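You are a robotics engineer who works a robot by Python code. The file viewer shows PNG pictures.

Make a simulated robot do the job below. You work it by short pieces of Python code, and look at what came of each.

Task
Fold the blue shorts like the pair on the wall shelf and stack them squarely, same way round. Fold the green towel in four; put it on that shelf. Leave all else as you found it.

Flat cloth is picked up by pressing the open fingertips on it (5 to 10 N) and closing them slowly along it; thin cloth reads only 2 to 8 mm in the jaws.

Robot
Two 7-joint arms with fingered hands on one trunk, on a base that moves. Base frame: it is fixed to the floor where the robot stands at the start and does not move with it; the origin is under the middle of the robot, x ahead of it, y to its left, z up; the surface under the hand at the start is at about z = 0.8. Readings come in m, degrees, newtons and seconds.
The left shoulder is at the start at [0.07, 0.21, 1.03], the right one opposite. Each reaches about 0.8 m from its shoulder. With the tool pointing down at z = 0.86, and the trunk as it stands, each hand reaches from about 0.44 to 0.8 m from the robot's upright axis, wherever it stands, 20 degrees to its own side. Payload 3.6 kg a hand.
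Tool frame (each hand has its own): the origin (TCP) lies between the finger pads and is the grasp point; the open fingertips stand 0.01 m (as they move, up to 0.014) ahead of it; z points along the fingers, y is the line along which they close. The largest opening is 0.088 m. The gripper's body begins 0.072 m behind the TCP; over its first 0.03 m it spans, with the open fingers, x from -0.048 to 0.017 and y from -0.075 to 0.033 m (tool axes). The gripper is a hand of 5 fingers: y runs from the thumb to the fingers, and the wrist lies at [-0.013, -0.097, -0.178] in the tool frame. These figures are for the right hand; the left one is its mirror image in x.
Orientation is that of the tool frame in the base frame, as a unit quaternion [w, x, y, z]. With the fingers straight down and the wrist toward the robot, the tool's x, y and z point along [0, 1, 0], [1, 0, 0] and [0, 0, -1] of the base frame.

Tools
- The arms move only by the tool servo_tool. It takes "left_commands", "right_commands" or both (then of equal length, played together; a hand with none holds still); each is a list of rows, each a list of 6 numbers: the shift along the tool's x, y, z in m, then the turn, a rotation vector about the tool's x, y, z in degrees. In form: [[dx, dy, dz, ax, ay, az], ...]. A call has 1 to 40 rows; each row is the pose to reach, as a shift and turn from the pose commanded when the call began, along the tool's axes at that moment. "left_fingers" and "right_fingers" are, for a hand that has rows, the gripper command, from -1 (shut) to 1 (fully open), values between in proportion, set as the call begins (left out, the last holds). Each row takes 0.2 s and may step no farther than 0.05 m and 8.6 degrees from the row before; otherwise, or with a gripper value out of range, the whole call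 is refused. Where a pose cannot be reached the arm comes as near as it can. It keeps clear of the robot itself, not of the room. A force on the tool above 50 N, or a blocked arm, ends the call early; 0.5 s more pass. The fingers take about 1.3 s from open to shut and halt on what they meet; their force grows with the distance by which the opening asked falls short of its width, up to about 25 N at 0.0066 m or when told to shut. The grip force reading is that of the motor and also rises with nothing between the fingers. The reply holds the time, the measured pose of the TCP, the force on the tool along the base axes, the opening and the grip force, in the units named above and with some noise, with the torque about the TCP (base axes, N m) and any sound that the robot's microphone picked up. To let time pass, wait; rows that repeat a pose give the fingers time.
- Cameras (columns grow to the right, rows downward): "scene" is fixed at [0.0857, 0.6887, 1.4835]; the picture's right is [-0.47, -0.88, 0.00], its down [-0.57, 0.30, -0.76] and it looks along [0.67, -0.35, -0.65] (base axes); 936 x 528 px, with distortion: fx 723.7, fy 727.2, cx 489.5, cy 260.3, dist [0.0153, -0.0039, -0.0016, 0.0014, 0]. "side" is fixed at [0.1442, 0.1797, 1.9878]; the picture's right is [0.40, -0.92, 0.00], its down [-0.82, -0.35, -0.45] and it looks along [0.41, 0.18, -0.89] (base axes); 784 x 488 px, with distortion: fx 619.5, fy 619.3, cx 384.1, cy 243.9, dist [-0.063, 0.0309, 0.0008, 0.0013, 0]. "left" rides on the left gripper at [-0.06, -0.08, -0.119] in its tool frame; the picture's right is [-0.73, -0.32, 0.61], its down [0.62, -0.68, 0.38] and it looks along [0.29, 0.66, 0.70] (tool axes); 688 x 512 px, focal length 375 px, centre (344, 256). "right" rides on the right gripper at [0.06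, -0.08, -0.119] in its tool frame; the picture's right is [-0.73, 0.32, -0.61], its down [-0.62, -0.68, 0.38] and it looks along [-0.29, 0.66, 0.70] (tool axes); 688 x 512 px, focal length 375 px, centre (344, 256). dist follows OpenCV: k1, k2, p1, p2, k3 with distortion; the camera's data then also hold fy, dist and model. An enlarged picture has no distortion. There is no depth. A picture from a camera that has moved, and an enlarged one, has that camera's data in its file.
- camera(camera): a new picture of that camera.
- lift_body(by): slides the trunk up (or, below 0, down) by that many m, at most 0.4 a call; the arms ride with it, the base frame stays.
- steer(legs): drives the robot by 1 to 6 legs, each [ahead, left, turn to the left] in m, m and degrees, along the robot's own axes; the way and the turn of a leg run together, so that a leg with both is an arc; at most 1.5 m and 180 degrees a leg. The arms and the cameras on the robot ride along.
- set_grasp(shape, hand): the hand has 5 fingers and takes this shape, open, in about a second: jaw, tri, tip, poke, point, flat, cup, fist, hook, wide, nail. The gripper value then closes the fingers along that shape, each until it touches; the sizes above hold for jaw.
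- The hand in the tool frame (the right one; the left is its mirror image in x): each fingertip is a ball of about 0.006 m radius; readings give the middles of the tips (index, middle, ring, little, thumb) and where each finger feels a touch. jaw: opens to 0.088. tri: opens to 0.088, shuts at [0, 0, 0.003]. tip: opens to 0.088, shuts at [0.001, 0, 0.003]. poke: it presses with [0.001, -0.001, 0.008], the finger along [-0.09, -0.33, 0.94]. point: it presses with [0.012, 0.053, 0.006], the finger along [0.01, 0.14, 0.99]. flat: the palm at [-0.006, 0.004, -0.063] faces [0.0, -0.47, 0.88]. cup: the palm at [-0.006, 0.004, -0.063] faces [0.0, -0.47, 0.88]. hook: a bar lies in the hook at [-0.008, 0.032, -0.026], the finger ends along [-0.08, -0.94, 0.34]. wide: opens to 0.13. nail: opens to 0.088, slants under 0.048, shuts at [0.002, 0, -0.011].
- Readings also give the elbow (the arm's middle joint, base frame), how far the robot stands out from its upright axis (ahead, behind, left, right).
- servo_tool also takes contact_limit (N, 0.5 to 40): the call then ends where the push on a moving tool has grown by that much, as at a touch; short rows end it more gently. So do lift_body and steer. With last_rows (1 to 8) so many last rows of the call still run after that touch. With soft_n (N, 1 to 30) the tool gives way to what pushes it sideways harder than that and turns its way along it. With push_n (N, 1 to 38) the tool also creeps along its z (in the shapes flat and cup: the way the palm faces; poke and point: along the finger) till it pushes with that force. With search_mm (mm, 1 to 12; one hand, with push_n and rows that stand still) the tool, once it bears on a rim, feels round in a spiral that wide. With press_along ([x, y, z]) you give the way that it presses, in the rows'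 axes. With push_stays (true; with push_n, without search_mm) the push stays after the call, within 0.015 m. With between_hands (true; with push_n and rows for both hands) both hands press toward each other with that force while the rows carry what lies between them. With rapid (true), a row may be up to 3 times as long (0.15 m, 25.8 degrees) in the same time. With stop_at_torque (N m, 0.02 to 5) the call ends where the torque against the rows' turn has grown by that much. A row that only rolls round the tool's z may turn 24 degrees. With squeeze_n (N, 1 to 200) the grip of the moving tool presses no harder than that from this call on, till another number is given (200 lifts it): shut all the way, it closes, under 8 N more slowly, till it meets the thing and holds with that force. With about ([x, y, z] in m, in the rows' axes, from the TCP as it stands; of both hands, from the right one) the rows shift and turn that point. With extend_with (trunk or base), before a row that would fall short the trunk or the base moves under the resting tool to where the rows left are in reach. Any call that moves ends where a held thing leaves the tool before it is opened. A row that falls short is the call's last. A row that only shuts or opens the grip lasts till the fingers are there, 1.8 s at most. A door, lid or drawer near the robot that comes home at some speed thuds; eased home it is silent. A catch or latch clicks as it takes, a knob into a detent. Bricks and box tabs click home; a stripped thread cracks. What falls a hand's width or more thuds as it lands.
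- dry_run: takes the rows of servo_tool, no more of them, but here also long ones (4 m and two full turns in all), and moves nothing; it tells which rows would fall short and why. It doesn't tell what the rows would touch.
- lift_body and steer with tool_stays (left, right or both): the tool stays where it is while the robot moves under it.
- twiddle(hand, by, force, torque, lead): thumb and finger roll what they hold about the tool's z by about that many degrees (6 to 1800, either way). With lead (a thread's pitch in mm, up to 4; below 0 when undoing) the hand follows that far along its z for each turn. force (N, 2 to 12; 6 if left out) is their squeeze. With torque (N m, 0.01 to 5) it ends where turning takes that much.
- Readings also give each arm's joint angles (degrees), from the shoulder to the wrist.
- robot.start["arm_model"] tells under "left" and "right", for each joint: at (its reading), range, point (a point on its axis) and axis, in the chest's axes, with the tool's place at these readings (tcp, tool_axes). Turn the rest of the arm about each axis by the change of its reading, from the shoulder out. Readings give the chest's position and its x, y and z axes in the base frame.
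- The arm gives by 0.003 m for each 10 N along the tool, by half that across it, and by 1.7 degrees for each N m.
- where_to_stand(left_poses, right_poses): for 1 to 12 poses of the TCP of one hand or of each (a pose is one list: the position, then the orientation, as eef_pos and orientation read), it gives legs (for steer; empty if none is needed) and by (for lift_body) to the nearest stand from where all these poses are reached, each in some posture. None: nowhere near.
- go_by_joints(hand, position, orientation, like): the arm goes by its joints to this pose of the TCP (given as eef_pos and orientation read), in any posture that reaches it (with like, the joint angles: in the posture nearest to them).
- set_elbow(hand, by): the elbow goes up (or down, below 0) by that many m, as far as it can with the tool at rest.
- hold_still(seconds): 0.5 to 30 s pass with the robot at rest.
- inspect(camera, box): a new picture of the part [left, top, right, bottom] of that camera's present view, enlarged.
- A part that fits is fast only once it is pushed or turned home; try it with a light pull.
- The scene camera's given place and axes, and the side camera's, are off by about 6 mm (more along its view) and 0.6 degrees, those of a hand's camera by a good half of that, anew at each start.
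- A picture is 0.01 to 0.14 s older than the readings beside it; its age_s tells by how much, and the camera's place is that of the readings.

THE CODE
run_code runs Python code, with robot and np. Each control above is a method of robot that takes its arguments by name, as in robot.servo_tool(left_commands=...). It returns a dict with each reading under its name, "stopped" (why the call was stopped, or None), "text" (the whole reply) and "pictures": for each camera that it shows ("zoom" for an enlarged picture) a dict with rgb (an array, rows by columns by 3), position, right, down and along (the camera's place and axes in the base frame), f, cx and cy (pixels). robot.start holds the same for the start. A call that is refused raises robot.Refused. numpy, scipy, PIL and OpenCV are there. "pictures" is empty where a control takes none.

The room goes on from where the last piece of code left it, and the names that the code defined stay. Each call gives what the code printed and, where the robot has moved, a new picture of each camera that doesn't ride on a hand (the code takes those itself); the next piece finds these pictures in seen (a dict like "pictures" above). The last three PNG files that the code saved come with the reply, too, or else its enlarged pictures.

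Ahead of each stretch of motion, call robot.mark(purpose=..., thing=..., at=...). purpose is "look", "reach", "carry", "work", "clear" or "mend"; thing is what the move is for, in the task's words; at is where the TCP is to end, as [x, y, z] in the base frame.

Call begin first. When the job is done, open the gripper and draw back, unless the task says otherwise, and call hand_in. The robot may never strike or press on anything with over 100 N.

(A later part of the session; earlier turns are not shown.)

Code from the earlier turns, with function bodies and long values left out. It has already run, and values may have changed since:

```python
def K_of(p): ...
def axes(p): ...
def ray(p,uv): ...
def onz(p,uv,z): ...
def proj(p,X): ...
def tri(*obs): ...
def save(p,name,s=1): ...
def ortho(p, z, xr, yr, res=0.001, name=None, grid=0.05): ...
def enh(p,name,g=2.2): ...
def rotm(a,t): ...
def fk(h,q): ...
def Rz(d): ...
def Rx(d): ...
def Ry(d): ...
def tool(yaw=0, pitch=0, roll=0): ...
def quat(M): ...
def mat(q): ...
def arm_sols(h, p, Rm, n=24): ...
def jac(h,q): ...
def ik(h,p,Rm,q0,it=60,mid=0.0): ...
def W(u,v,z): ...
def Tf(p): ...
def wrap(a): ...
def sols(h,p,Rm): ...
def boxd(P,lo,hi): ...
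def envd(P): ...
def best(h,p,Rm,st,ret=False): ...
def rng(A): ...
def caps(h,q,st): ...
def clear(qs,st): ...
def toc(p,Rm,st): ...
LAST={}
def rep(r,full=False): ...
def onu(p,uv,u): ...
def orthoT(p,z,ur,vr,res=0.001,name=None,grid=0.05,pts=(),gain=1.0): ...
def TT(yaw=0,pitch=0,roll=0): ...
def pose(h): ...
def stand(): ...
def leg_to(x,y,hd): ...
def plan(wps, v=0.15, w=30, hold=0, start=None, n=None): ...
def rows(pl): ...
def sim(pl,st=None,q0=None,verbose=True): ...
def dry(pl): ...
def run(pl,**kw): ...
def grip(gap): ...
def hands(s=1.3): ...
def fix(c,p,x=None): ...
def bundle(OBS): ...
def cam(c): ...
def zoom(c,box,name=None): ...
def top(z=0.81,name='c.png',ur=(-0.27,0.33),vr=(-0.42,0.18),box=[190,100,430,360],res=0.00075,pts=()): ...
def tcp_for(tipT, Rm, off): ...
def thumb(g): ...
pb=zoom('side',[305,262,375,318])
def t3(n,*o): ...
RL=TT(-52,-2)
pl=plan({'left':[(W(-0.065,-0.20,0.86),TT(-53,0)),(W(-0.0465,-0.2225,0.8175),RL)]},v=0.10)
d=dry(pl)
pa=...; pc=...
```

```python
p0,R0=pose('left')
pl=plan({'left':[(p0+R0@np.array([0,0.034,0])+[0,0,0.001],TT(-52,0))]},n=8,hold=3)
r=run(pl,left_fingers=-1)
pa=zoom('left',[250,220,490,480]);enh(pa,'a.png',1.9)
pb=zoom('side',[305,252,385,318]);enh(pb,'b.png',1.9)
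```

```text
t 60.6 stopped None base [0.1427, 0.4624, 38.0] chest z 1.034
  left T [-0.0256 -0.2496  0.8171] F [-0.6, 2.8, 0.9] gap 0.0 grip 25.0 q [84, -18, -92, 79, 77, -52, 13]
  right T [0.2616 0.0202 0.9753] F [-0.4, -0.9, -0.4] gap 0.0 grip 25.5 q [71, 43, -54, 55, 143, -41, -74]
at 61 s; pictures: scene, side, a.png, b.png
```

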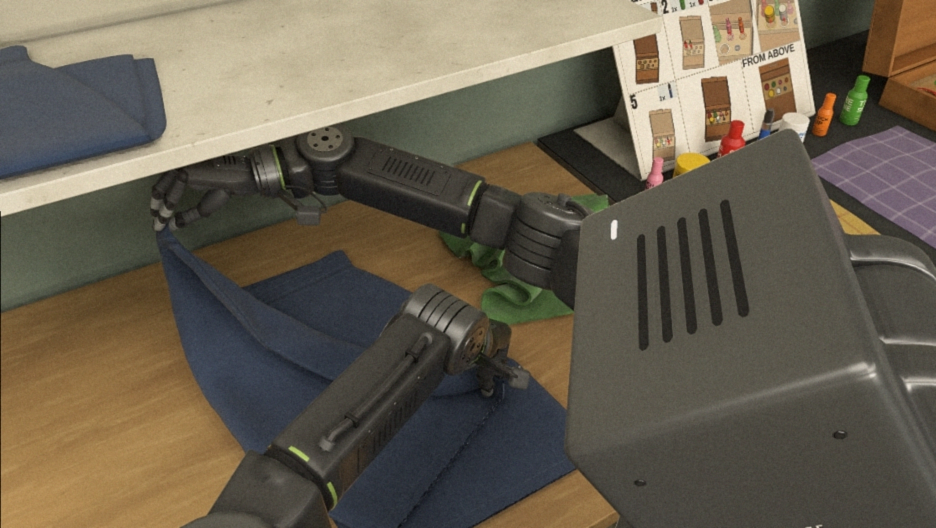

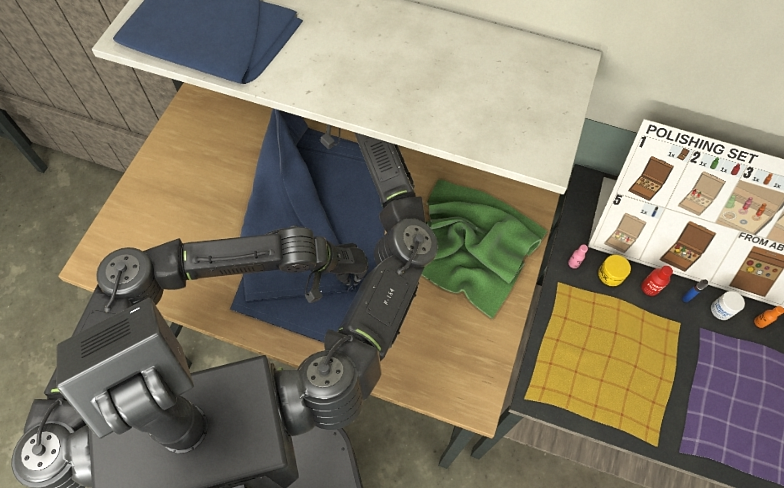

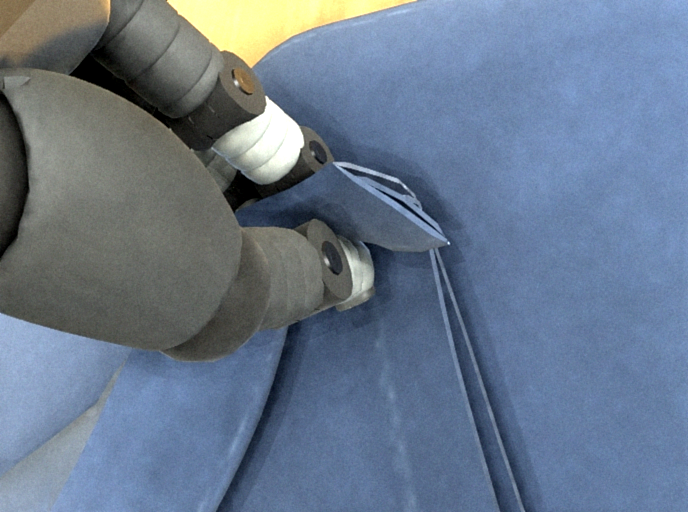

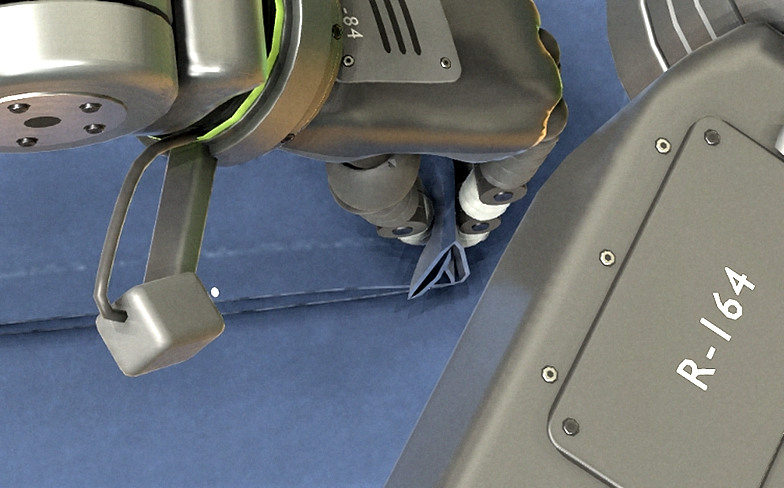

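```python
pl=plan({'left':[(W(-0.065,-0.20,0.89),TT(-60,5)),(W(-0.125,-0.075,0.985),TT(-75,12)),(W(-0.148,0.0,1.045),TT(-85,15))],'right':[(None,None),(W(0.266,0.015,0.98),None),(W(0.275,0.01,0.985),TT(84,52))]},v=0.13)
sim(pl);d=dry(pl)
if d['text'].startswith('every'):
    robot.mark(purpose='mend',thing='blue shorts',at=W(-0.148,0.0,1.045).tolist())
    r=run(pl)
    S6=hands();p=top()
```

```text
sim rows 15 err 0.0 {'left': 0.043, 'right': 0.032, 'arms': 0.039} {'left': [92, 27, -64, 97, 132, -78, -42], 'right': [70, 32, -29, 40, 119, -59, -72]}
dry: every row is in reach
left fingertips at the last pose, as now bent (base frame): [[0.453, 0.67, 1.042], [0.469, 0.672, 1.041], [0.481, 0.678, 1.044], [0.493, 0.681, 1.054], [0.456, 0.682, 1.039]]
right fingertips at the last pose, as now bent (base frame): [[0.874, 0.711, 0.985], [0.889, 0.71, 0.983], [0.903, 0.704, 0.984], [0.915, 0.696, 0.991], [0.88, 0.703, 0.977]]
t 64.4 stopped None base [0.1427, 0.4624, 38.0] chest z 1.0304
  left T [-0.1486  0.0007  1.0444] F [0.3, 4.0, -0.9] gap 0.0 grip 24.8 q [97, 28, -69, 98, 136, -75, -44]
  right T [0.2751 0.0102 0.9848] F [0.6, -0.5, 0.9] gap 0.0 grip 25.2 q [74, 38, -49, 43, 138, -53, -75]
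at 66 s; pictures: scene, side, a.png, b.png, c.png
```

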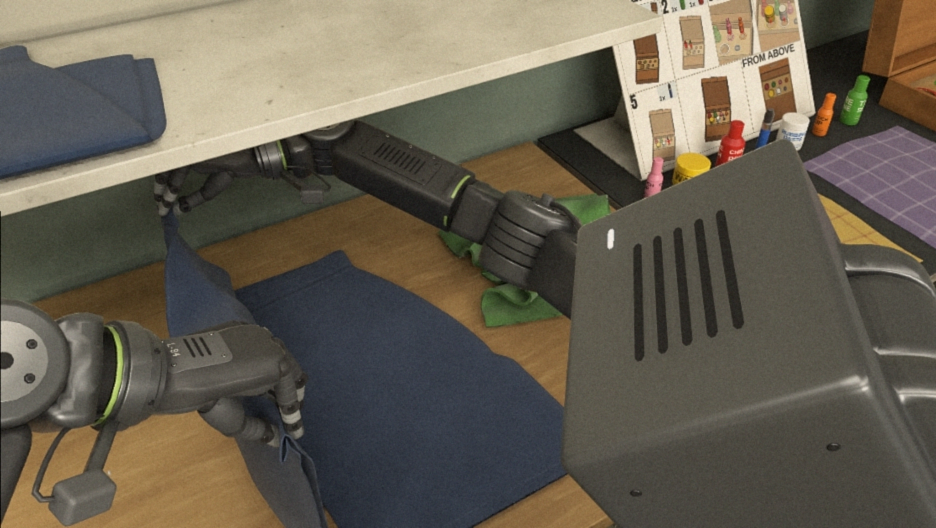

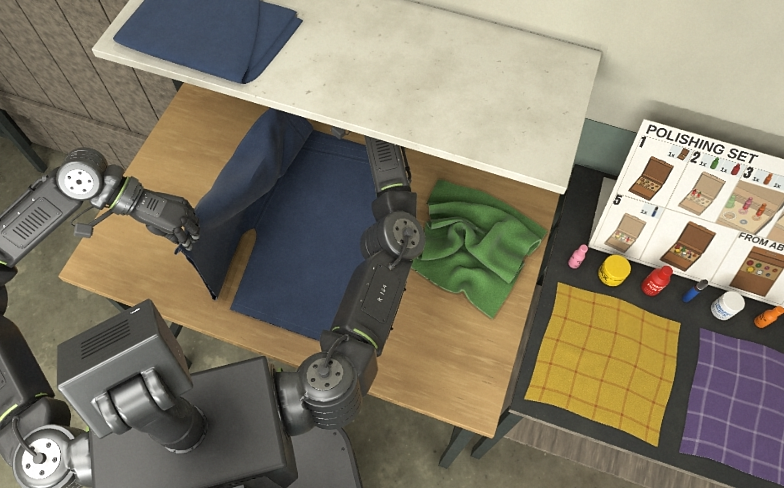

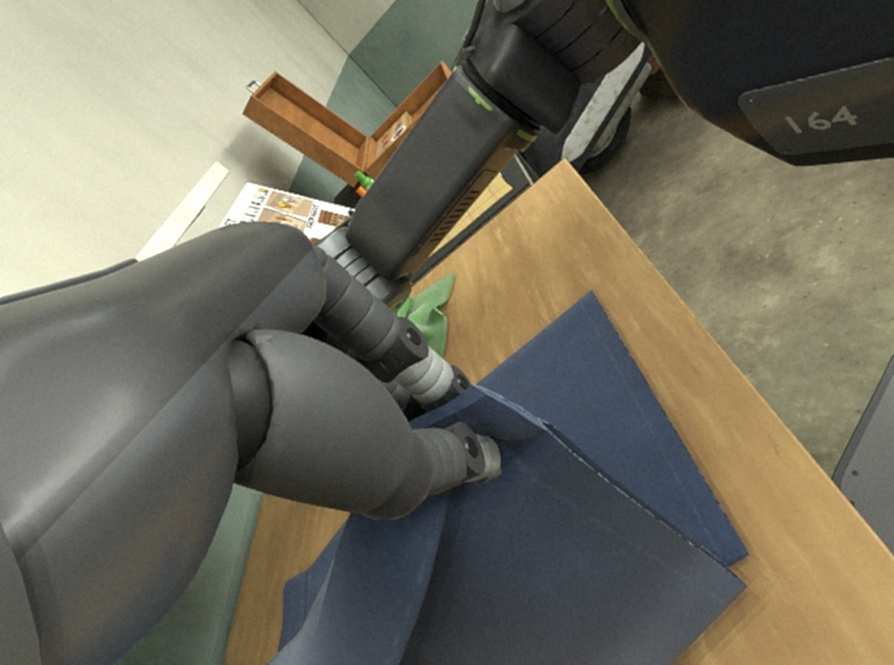

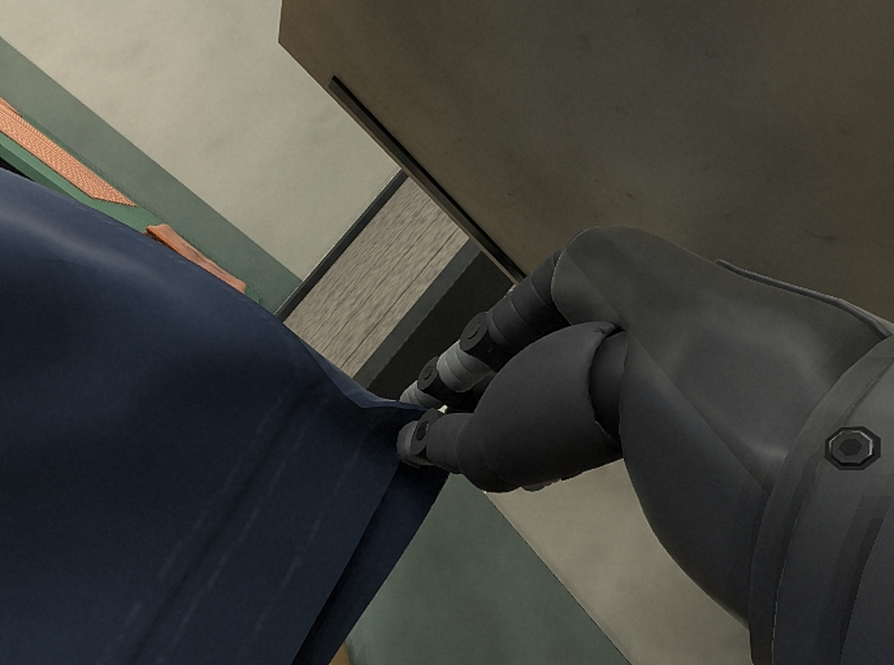

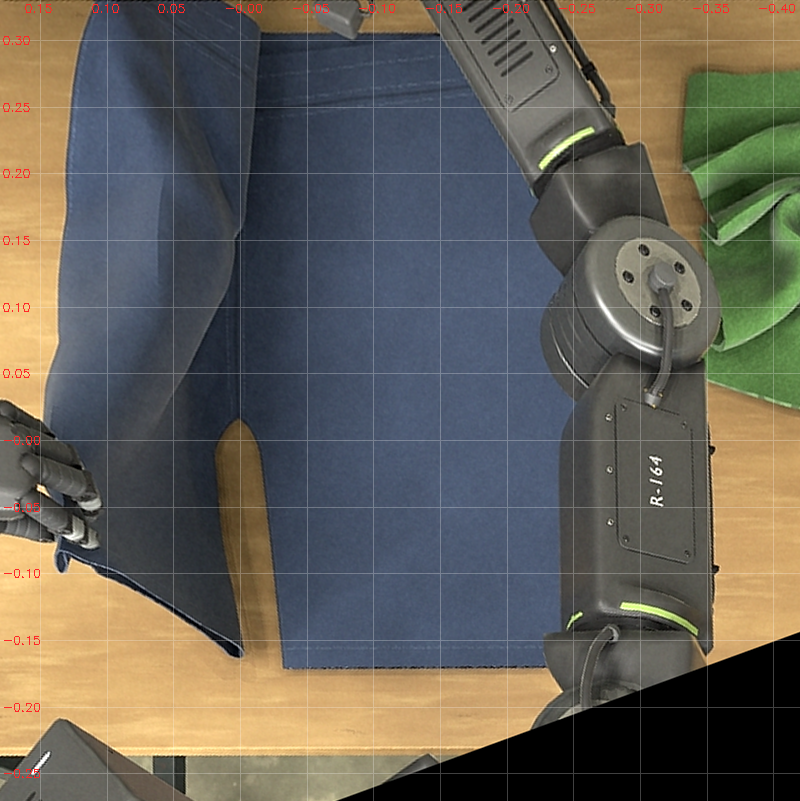

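```python
pl=plan({'left':[(W(-0.148,-0.09,0.985),TT(-87,10)),(W(-0.148,-0.18,0.912),TT(-90,3)),(W(-0.148,-0.246,0.829),TT(-90,-4))],
         'right':[(W(0.28,-0.065,0.945),TT(86,46)),(W(0.285,-0.132,0.888),TT(90,36)),(W(0.287,-0.174,0.826),TT(94,26))]},v=0.11)
sim(pl);d=dry(pl)
if d['text'].startswith('every'):
    robot.mark(purpose='work',thing='blue shorts',at=W(-0.148,-0.246,0.829).tolist())
    r=run(pl)
    S6=hands();p=top()
```

```text
sim rows 17 err 0.0105 {'left': 0.045, 'right': 0.026, 'arms': 0.041} {'left': [92, -12, -95, 97, 103, -53, -20], 'right': [81, 43, -97, 15, 164, -81, -98]}
dry: right hand would fall short: row 13, 14, 15, 16, 17 (row 13: joint 5, 6 at its end (1 is at the shoulder); short by 0.008 m and 1.0 degrees; no clear posture reaches the last pose from here; it does with the base 0.1 m ahead and 0.0 to the left; it does with the tool turned by [3.0, -27.0, -13.0] degrees about the base axes; with extend_with the robot looks for a place from which the rows are in reach)
left fingertips at the last pose, as now bent (base frame): [[0.466, 0.424, 0.825], [0.482, 0.426, 0.825], [0.495, 0.429, 0.829], [0.507, 0.428, 0.839], [0.47, 0.436, 0.827]]
right fingertips at the last pose, as now bent (base frame): [[0.896, 0.527, 0.823], [0.911, 0.527, 0.822], [0.926, 0.5
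at 66 s; pictures: scene, side
```

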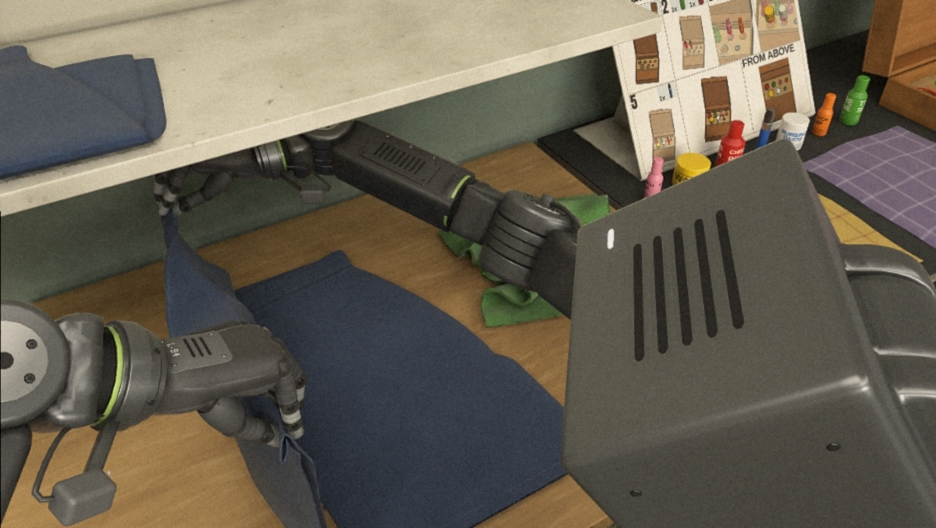

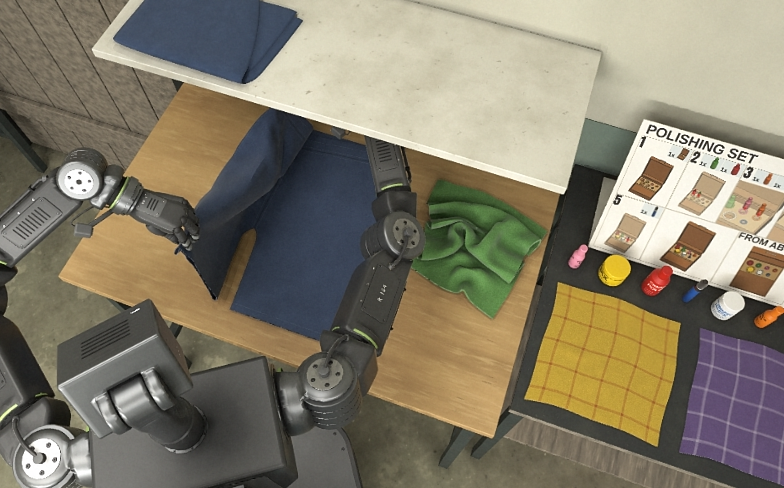

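```python
for yaw,pit in ((85,20),(80,20),(75,20)):
    pl=plan({'left':[(W(-0.148,-0.09,0.985),TT(-87,10)),(W(-0.148,-0.18,0.912),TT(-90,3)),(W(-0.148,-0.246,0.829),TT(-90,-4))],
         'right':[(W(0.278,-0.065,0.945),TT(min(yaw,84),43)),(W(0.283,-0.132,0.888),TT(yaw,32)),(W(0.285,-0.174,0.826),TT(yaw,pit))]},v=0.11)
    q=sim(pl);d=dry(pl)
    if d['text'].startswith('every') and abs(q['right'][5])<78 and q['right'][3]>20:
        robot.mark(purpose='work',thing='blue shorts',at=W(-0.148,-0.246,0.829).tolist())
        r=run(pl)
        S6=hands();p=top();break
```

```text
sim rows 17 err 0.0 {'left': 0.045, 'right': 0.031, 'arms': 0.051} {'left': [92, -12, -95, 97, 103, -53, -20], 'right': [67, 48, -46, 36, 114, -74, -76]}
dry: every row is in reach
left fingertips at the last pose, as now bent (base frame): [[0.466, 0.424, 0.825], [0.482, 0.426, 0.825], [0.495, 0.429, 0.829], [0.507, 0.428, 0.839], [0.47, 0.436, 0.827]]
right fingertips at the last pose, as now bent (base frame): [[0.895, 0.527, 0.823], [0.91, 0.525, 0.821], [0.924, 0.521, 0.825], [0.937, 0.518, 0.835], [0.901, 0.517, 0.82]]
t 70.3 stopped None base [0.1427, 0.4624, 38.0] chest z 1.0295
  left T [-0.149  -0.2463  0.8289] F [0.4, 3.6, -0.3] gap 0.0 grip 24.8 q [91, -13, -93, 97, 100, -55, -19]
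  right T [ 0.2861 -0.1739  0.8262] F [1.4, 0.6, 0.4] gap 0.0 grip 25.2 q [72, 51, -61, 37, 127, -70, -78]
at 70 s; pictures: scene, side, a.png, b.png, c.png
```

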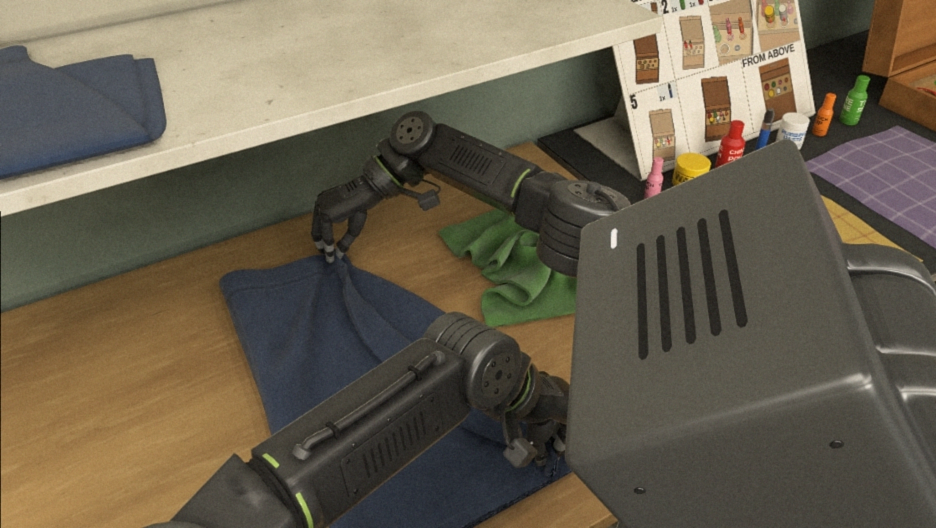

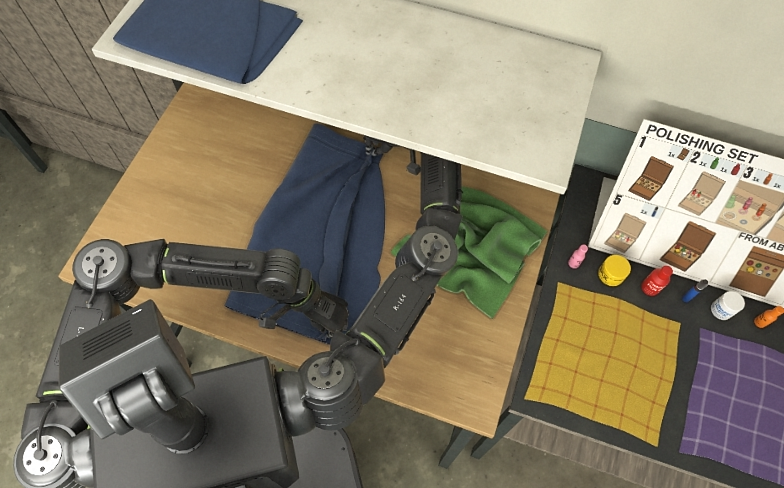

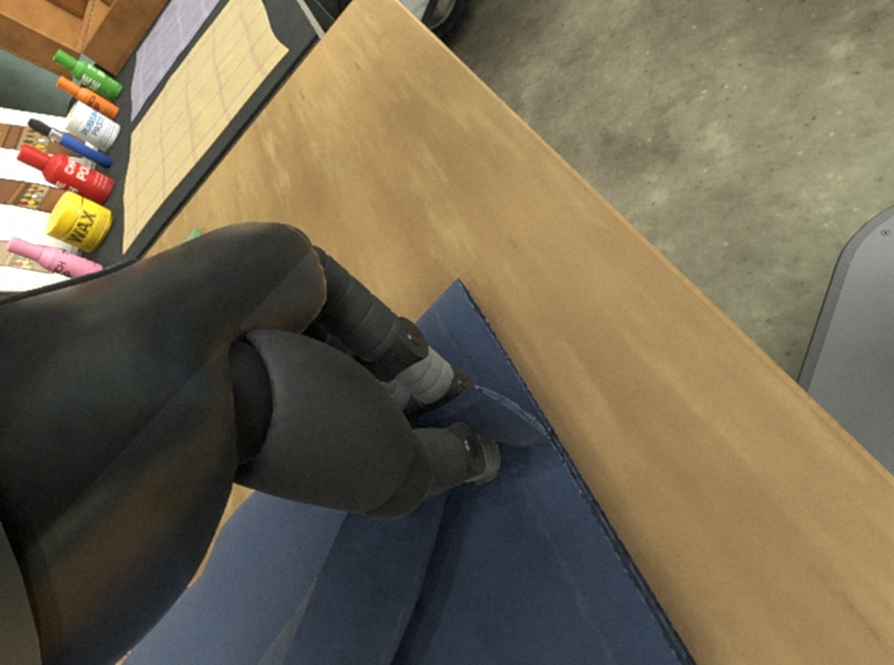

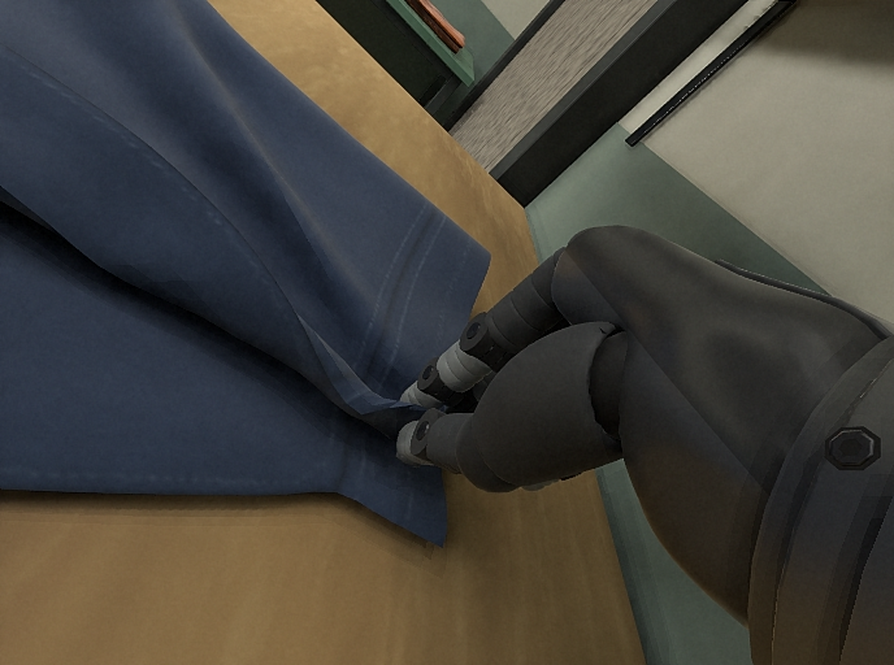

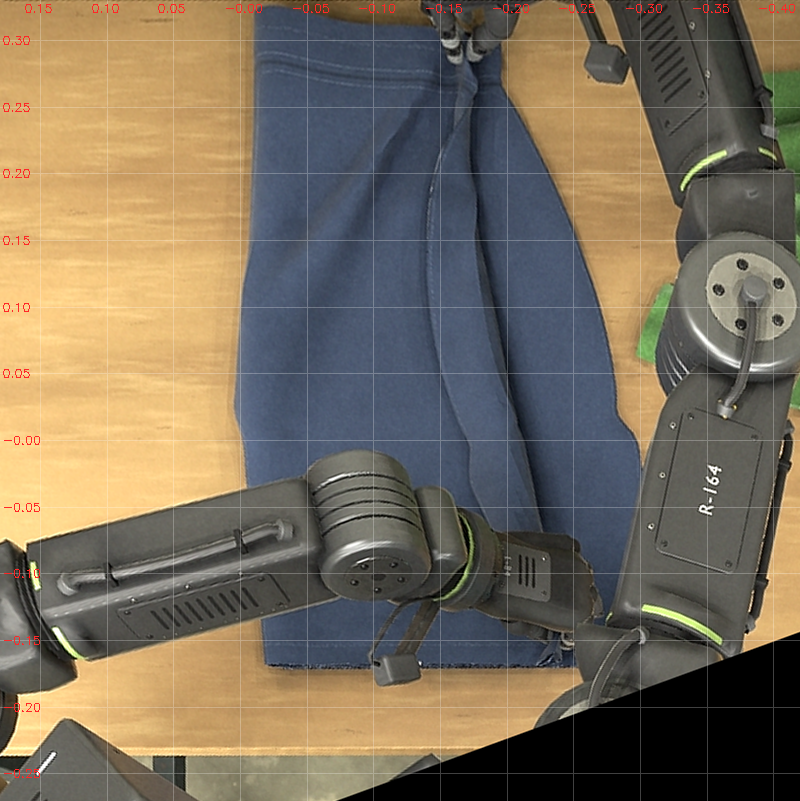

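```python
robot.mark(purpose='clear',thing='blue shorts',at=W(-0.13,-0.20,0.90).tolist())
pl=plan({'left':[(W(-0.148,-0.258,0.823),TT(-90,-6))],'right':[(W(0.285,-0.178,0.823),None)]},n=2)
r=run(pl)
pl=plan({'left':[(W(-0.148,-0.281,0.825),TT(-90,-2))],'right':[(W(0.284,-0.196,0.826),TT(84,16))]},n=5)
r=run(pl,left_fingers=grip(0.04),right_fingers=grip(0.045))
S6=hands();p=top()
```

```text
t 71.4 stopped None base [0.1427, 0.4624, 38.0] chest z 1.0316
  left T [-0.1478 -0.258   0.8228] F [-0.2, 3.6, -0.4] gap 0.0 grip 24.8 q [88, -16, -92, 94, 97, -59, -18]
  right T [ 0.2852 -0.1779  0.8229] F [0.6, 0.0, 0.2] gap 0.0 grip 24.7 q [71, 51, -60, 37, 127, -70, -79]
t 72.8 stopped None base [0.1427, 0.4624, 38.0] chest z 1.0316
  left T [-0.1483 -0.281   0.8254] F [-0.6, 3.8, -0.1] gap 0.0405 grip 0.1 q [86, -17, -92, 93, 96, -56, -18]
  right T [ 0.2836 -0.1958  0.8259] F [1.3, -0.2, -0.5] gap 0.0453 grip 0.1 q [71, 54, -62, 41, 124, -70, -75]
at 73 s; pictures: scene, side, a.png, b.png, c.png
```

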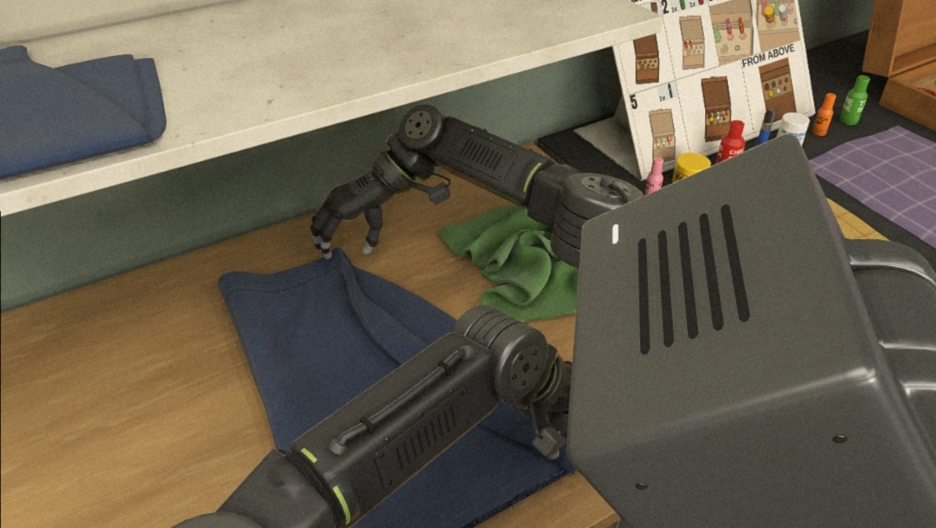

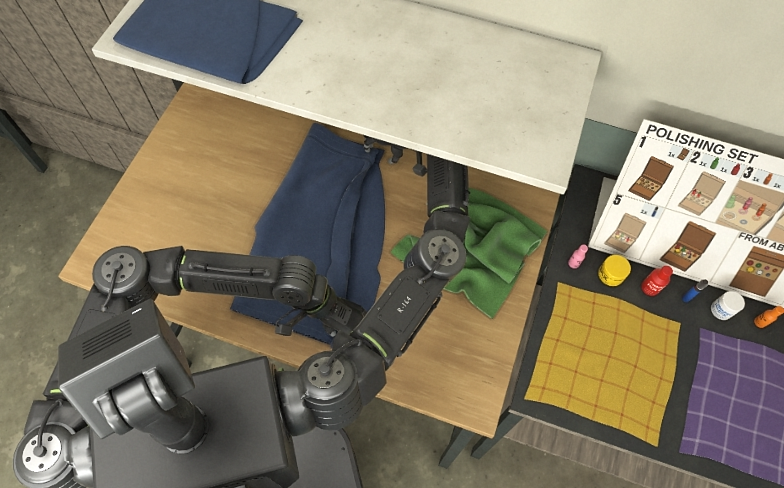

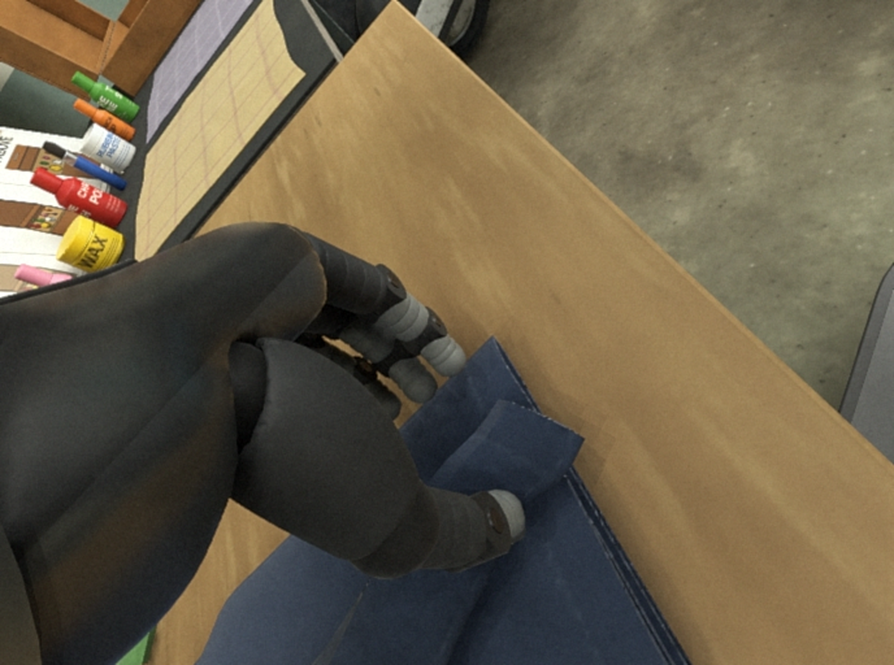

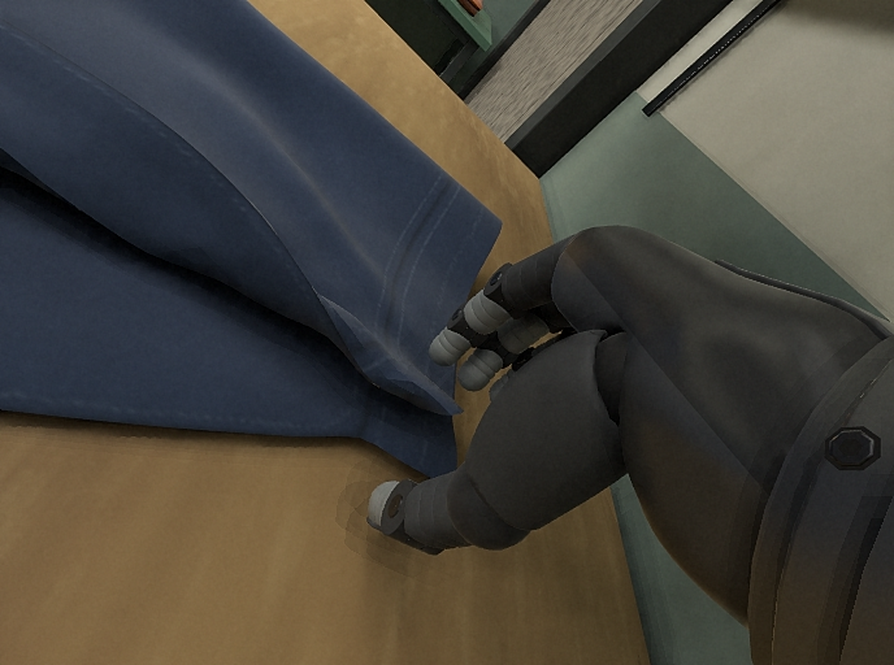

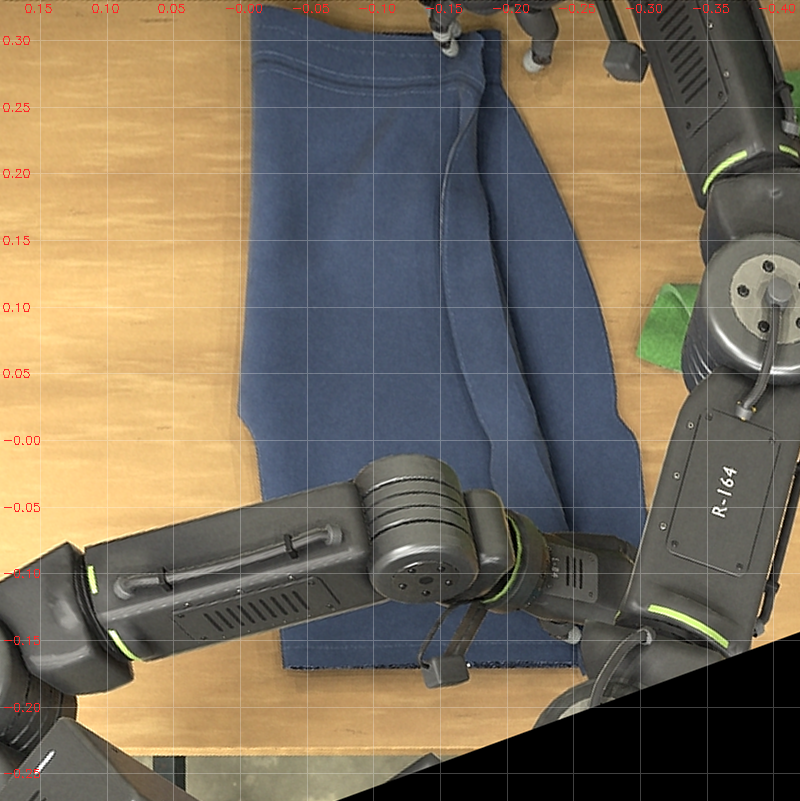

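```python
RP=TT(78,-14);mid=[-0.002,0.0415,0.0037]
pl=plan({'left':[(W(-0.148,-0.27,0.87),TT(-88,0)),(W(-0.135,-0.14,0.92),TT(-70,5)),(W(-0.12,0.0,0.93),TT(-45,5)),(W(-0.11,0.04,0.93),TT(-38,5))],
         'right':[(W(0.27,-0.198,0.86),TT(83,14)),(W(0.17,-0.198,0.875),TT(80,2)),(tcp_for((0.05,-0.15,0.85),RP,mid),RP),(tcp_for((0.032,-0.150,0.8145),RP,mid),RP)]},v=0.16,w=35)
sim(pl);d=dry(pl)
if d['text'].startswith('every'):
    robot.mark(purpose='mend',thing='blue shorts',at=pl['right'][-1][0].tolist())
    r=run(pl,right_fingers=grip(0.07),left_fingers=1)
    S6=hands();p=top()
```

```text
sim rows 13 err 0.0 {'left': 0.058, 'right': -0.009, 'arms': 0.042} {'left': [96, 37, -84, 116, 93, -55, 8], 'right': [77, 79, -78, 124, 87, -68, 1]}
dry: every row is in reach
left fingertips at the last pose, as now bent (base frame): [[0.512, 0.696, 0.93], [0.52, 0.707, 0.93], [0.527, 0.719, 0.933], [0.536, 0.729, 0.943], [0.471, 0.73, 0.926]]
right fingertips at the last pose, as now bent (base frame): [[0.637, 0.521, 0.817], [0.651, 0.518, 0.817], [0.665, 0.518, 0.819], [0.678, 0.52, 0.829], [0.634, 0.465, 0.832]]
t 75.9 stopped None base [0.1427, 0.4624, 38.0] chest z 1.0315
  left T [-0.1108  0.0403  0.9302] F [-0.1, 1.7, -0.1] gap 0.0805 grip 0.1 q [95, 37, -83, 116, 92, -55, 9]
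  right T [ 0.0209 -0.1885  0.8274] F [2.1, 0.6, -1.2] gap 0.0692 grip 0.0 q [76, 80, -76, 124, 87, -69, 1]
at 77 s; pictures: scene, side, a.png, b.png, c.png
```

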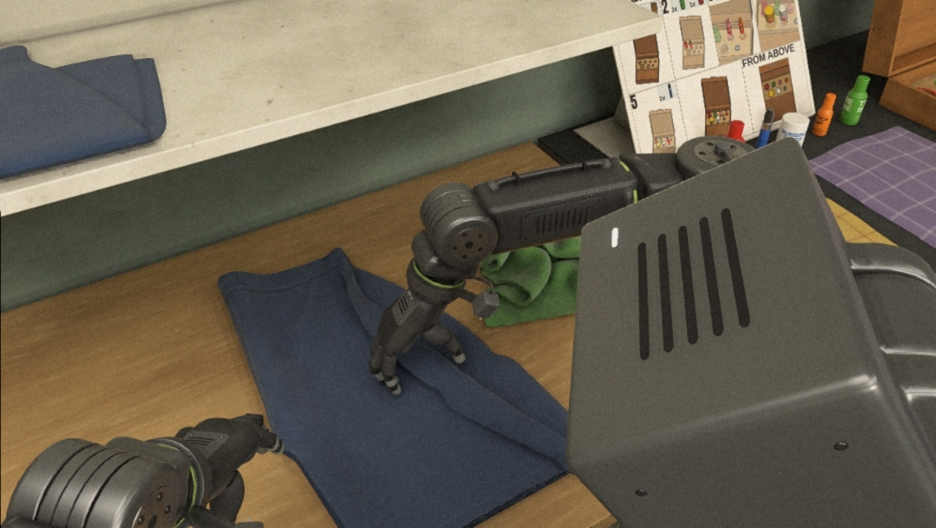

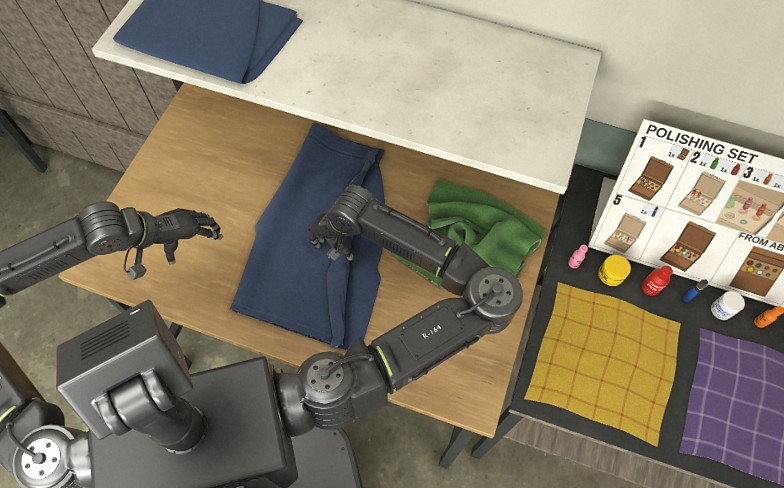

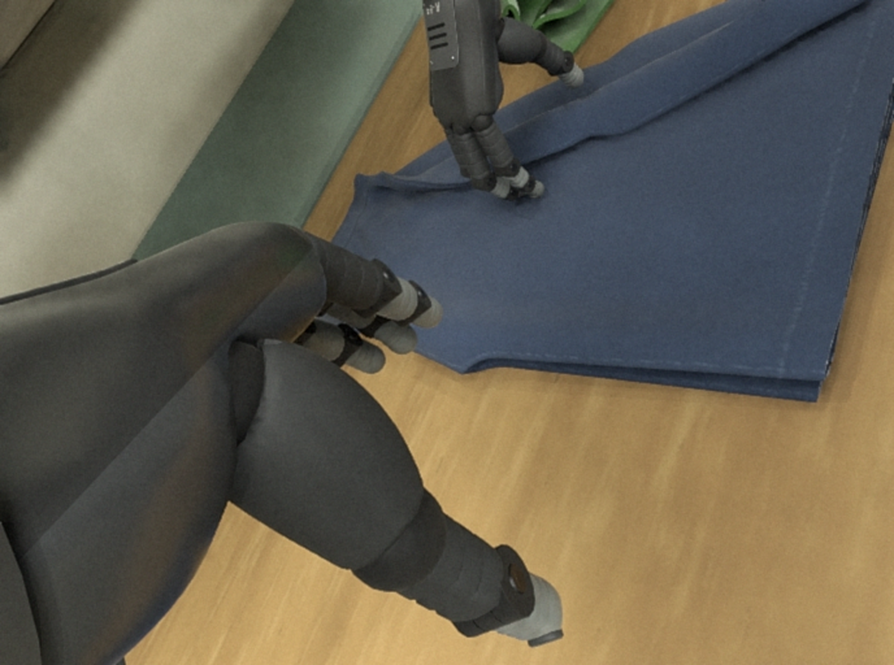

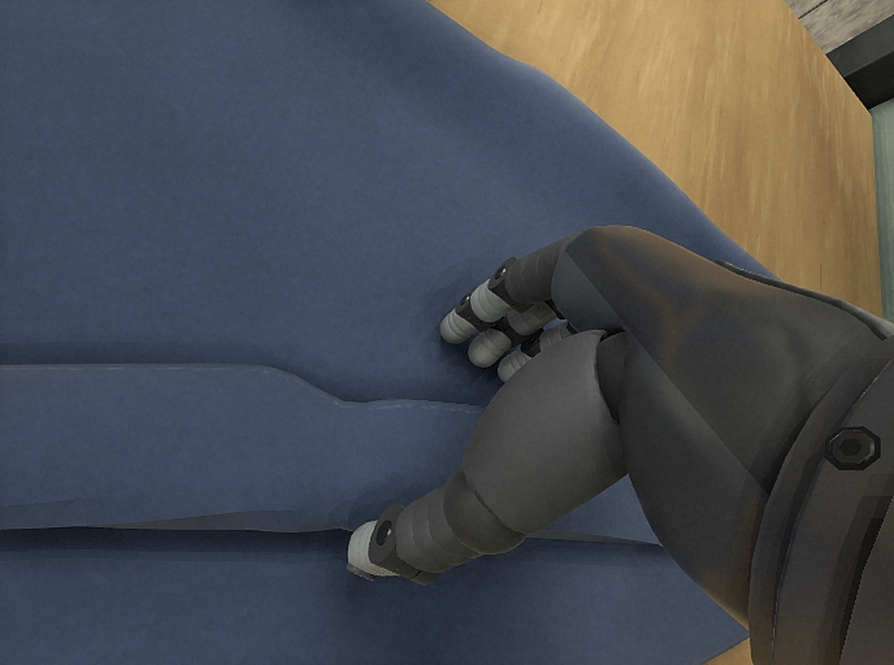

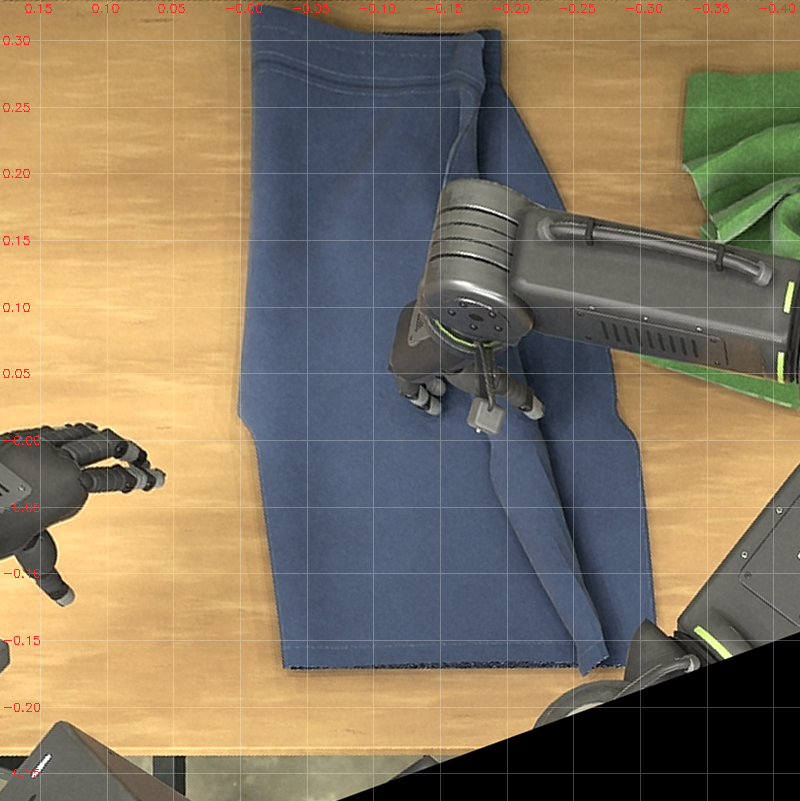

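```python
def go(pl,minclear=0.005,**kw):
    st=stand();qs={h:np.array(LAST[h+'_joint angles'],float) for h in('left','right')};worst={};emax=0
    for i in range(len(next(iter(pl.values())))):
        for h in pl: qs[h],e=ik(h,*toc(*pl[h][i],st),qs[h],mid=0.03);emax=max(emax,e)
        for k,x in clear(qs,st).items(): worst[k]=min(worst.get(k,9),x)
    print('sim rows',i+1,'err',round(emax,4),worst,{h:qs[h].round().astype(int).tolist() for h in pl})
    d=robot.dry_run(**rows(pl))
    if not d['text'].startswith('every') or min(worst.values())<minclear:
        raise RuntimeError('not run: '+d['text'][:500])
    return run(pl,**kw)
pl=plan({'right':[(tcp_for((0.035,-0.165,0.8125),RP,mid),RP),(tcp_for((0.044,-0.222,0.8125),RP,mid),RP)]},v=0.07)
robot.mark(purpose='mend',thing='blue shorts',at=tcp_for((0.052,-0.275,0.8125),RP,mid).tolist())
r=go(pl)
S6=hands();p=top()
```

```text
sim rows 7 err 0.0 {'left': 0.146, 'right': 0.041, 'arms': 0.218} {'right': [74, 92, -76, 124, 94, -66, -12]}
t 79.8 stopped None base [0.1427, 0.4624, 38.0] chest z 1.0315
  left T [-0.1108  0.0401  0.9303] F [0.2, 2.5, -0.2] gap 0.0805 grip 0.1 q [95, 37, -83, 116, 92, -55, 9]
  right T [ 0.0341 -0.2605  0.8261] F [2.6, 0.9, -2.1] gap 0.0692 grip 0.1 q [74, 92, -76, 124, 94, -66, -13]
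at 82 s; pictures: scene, side, a.png, b.png, c.png
```

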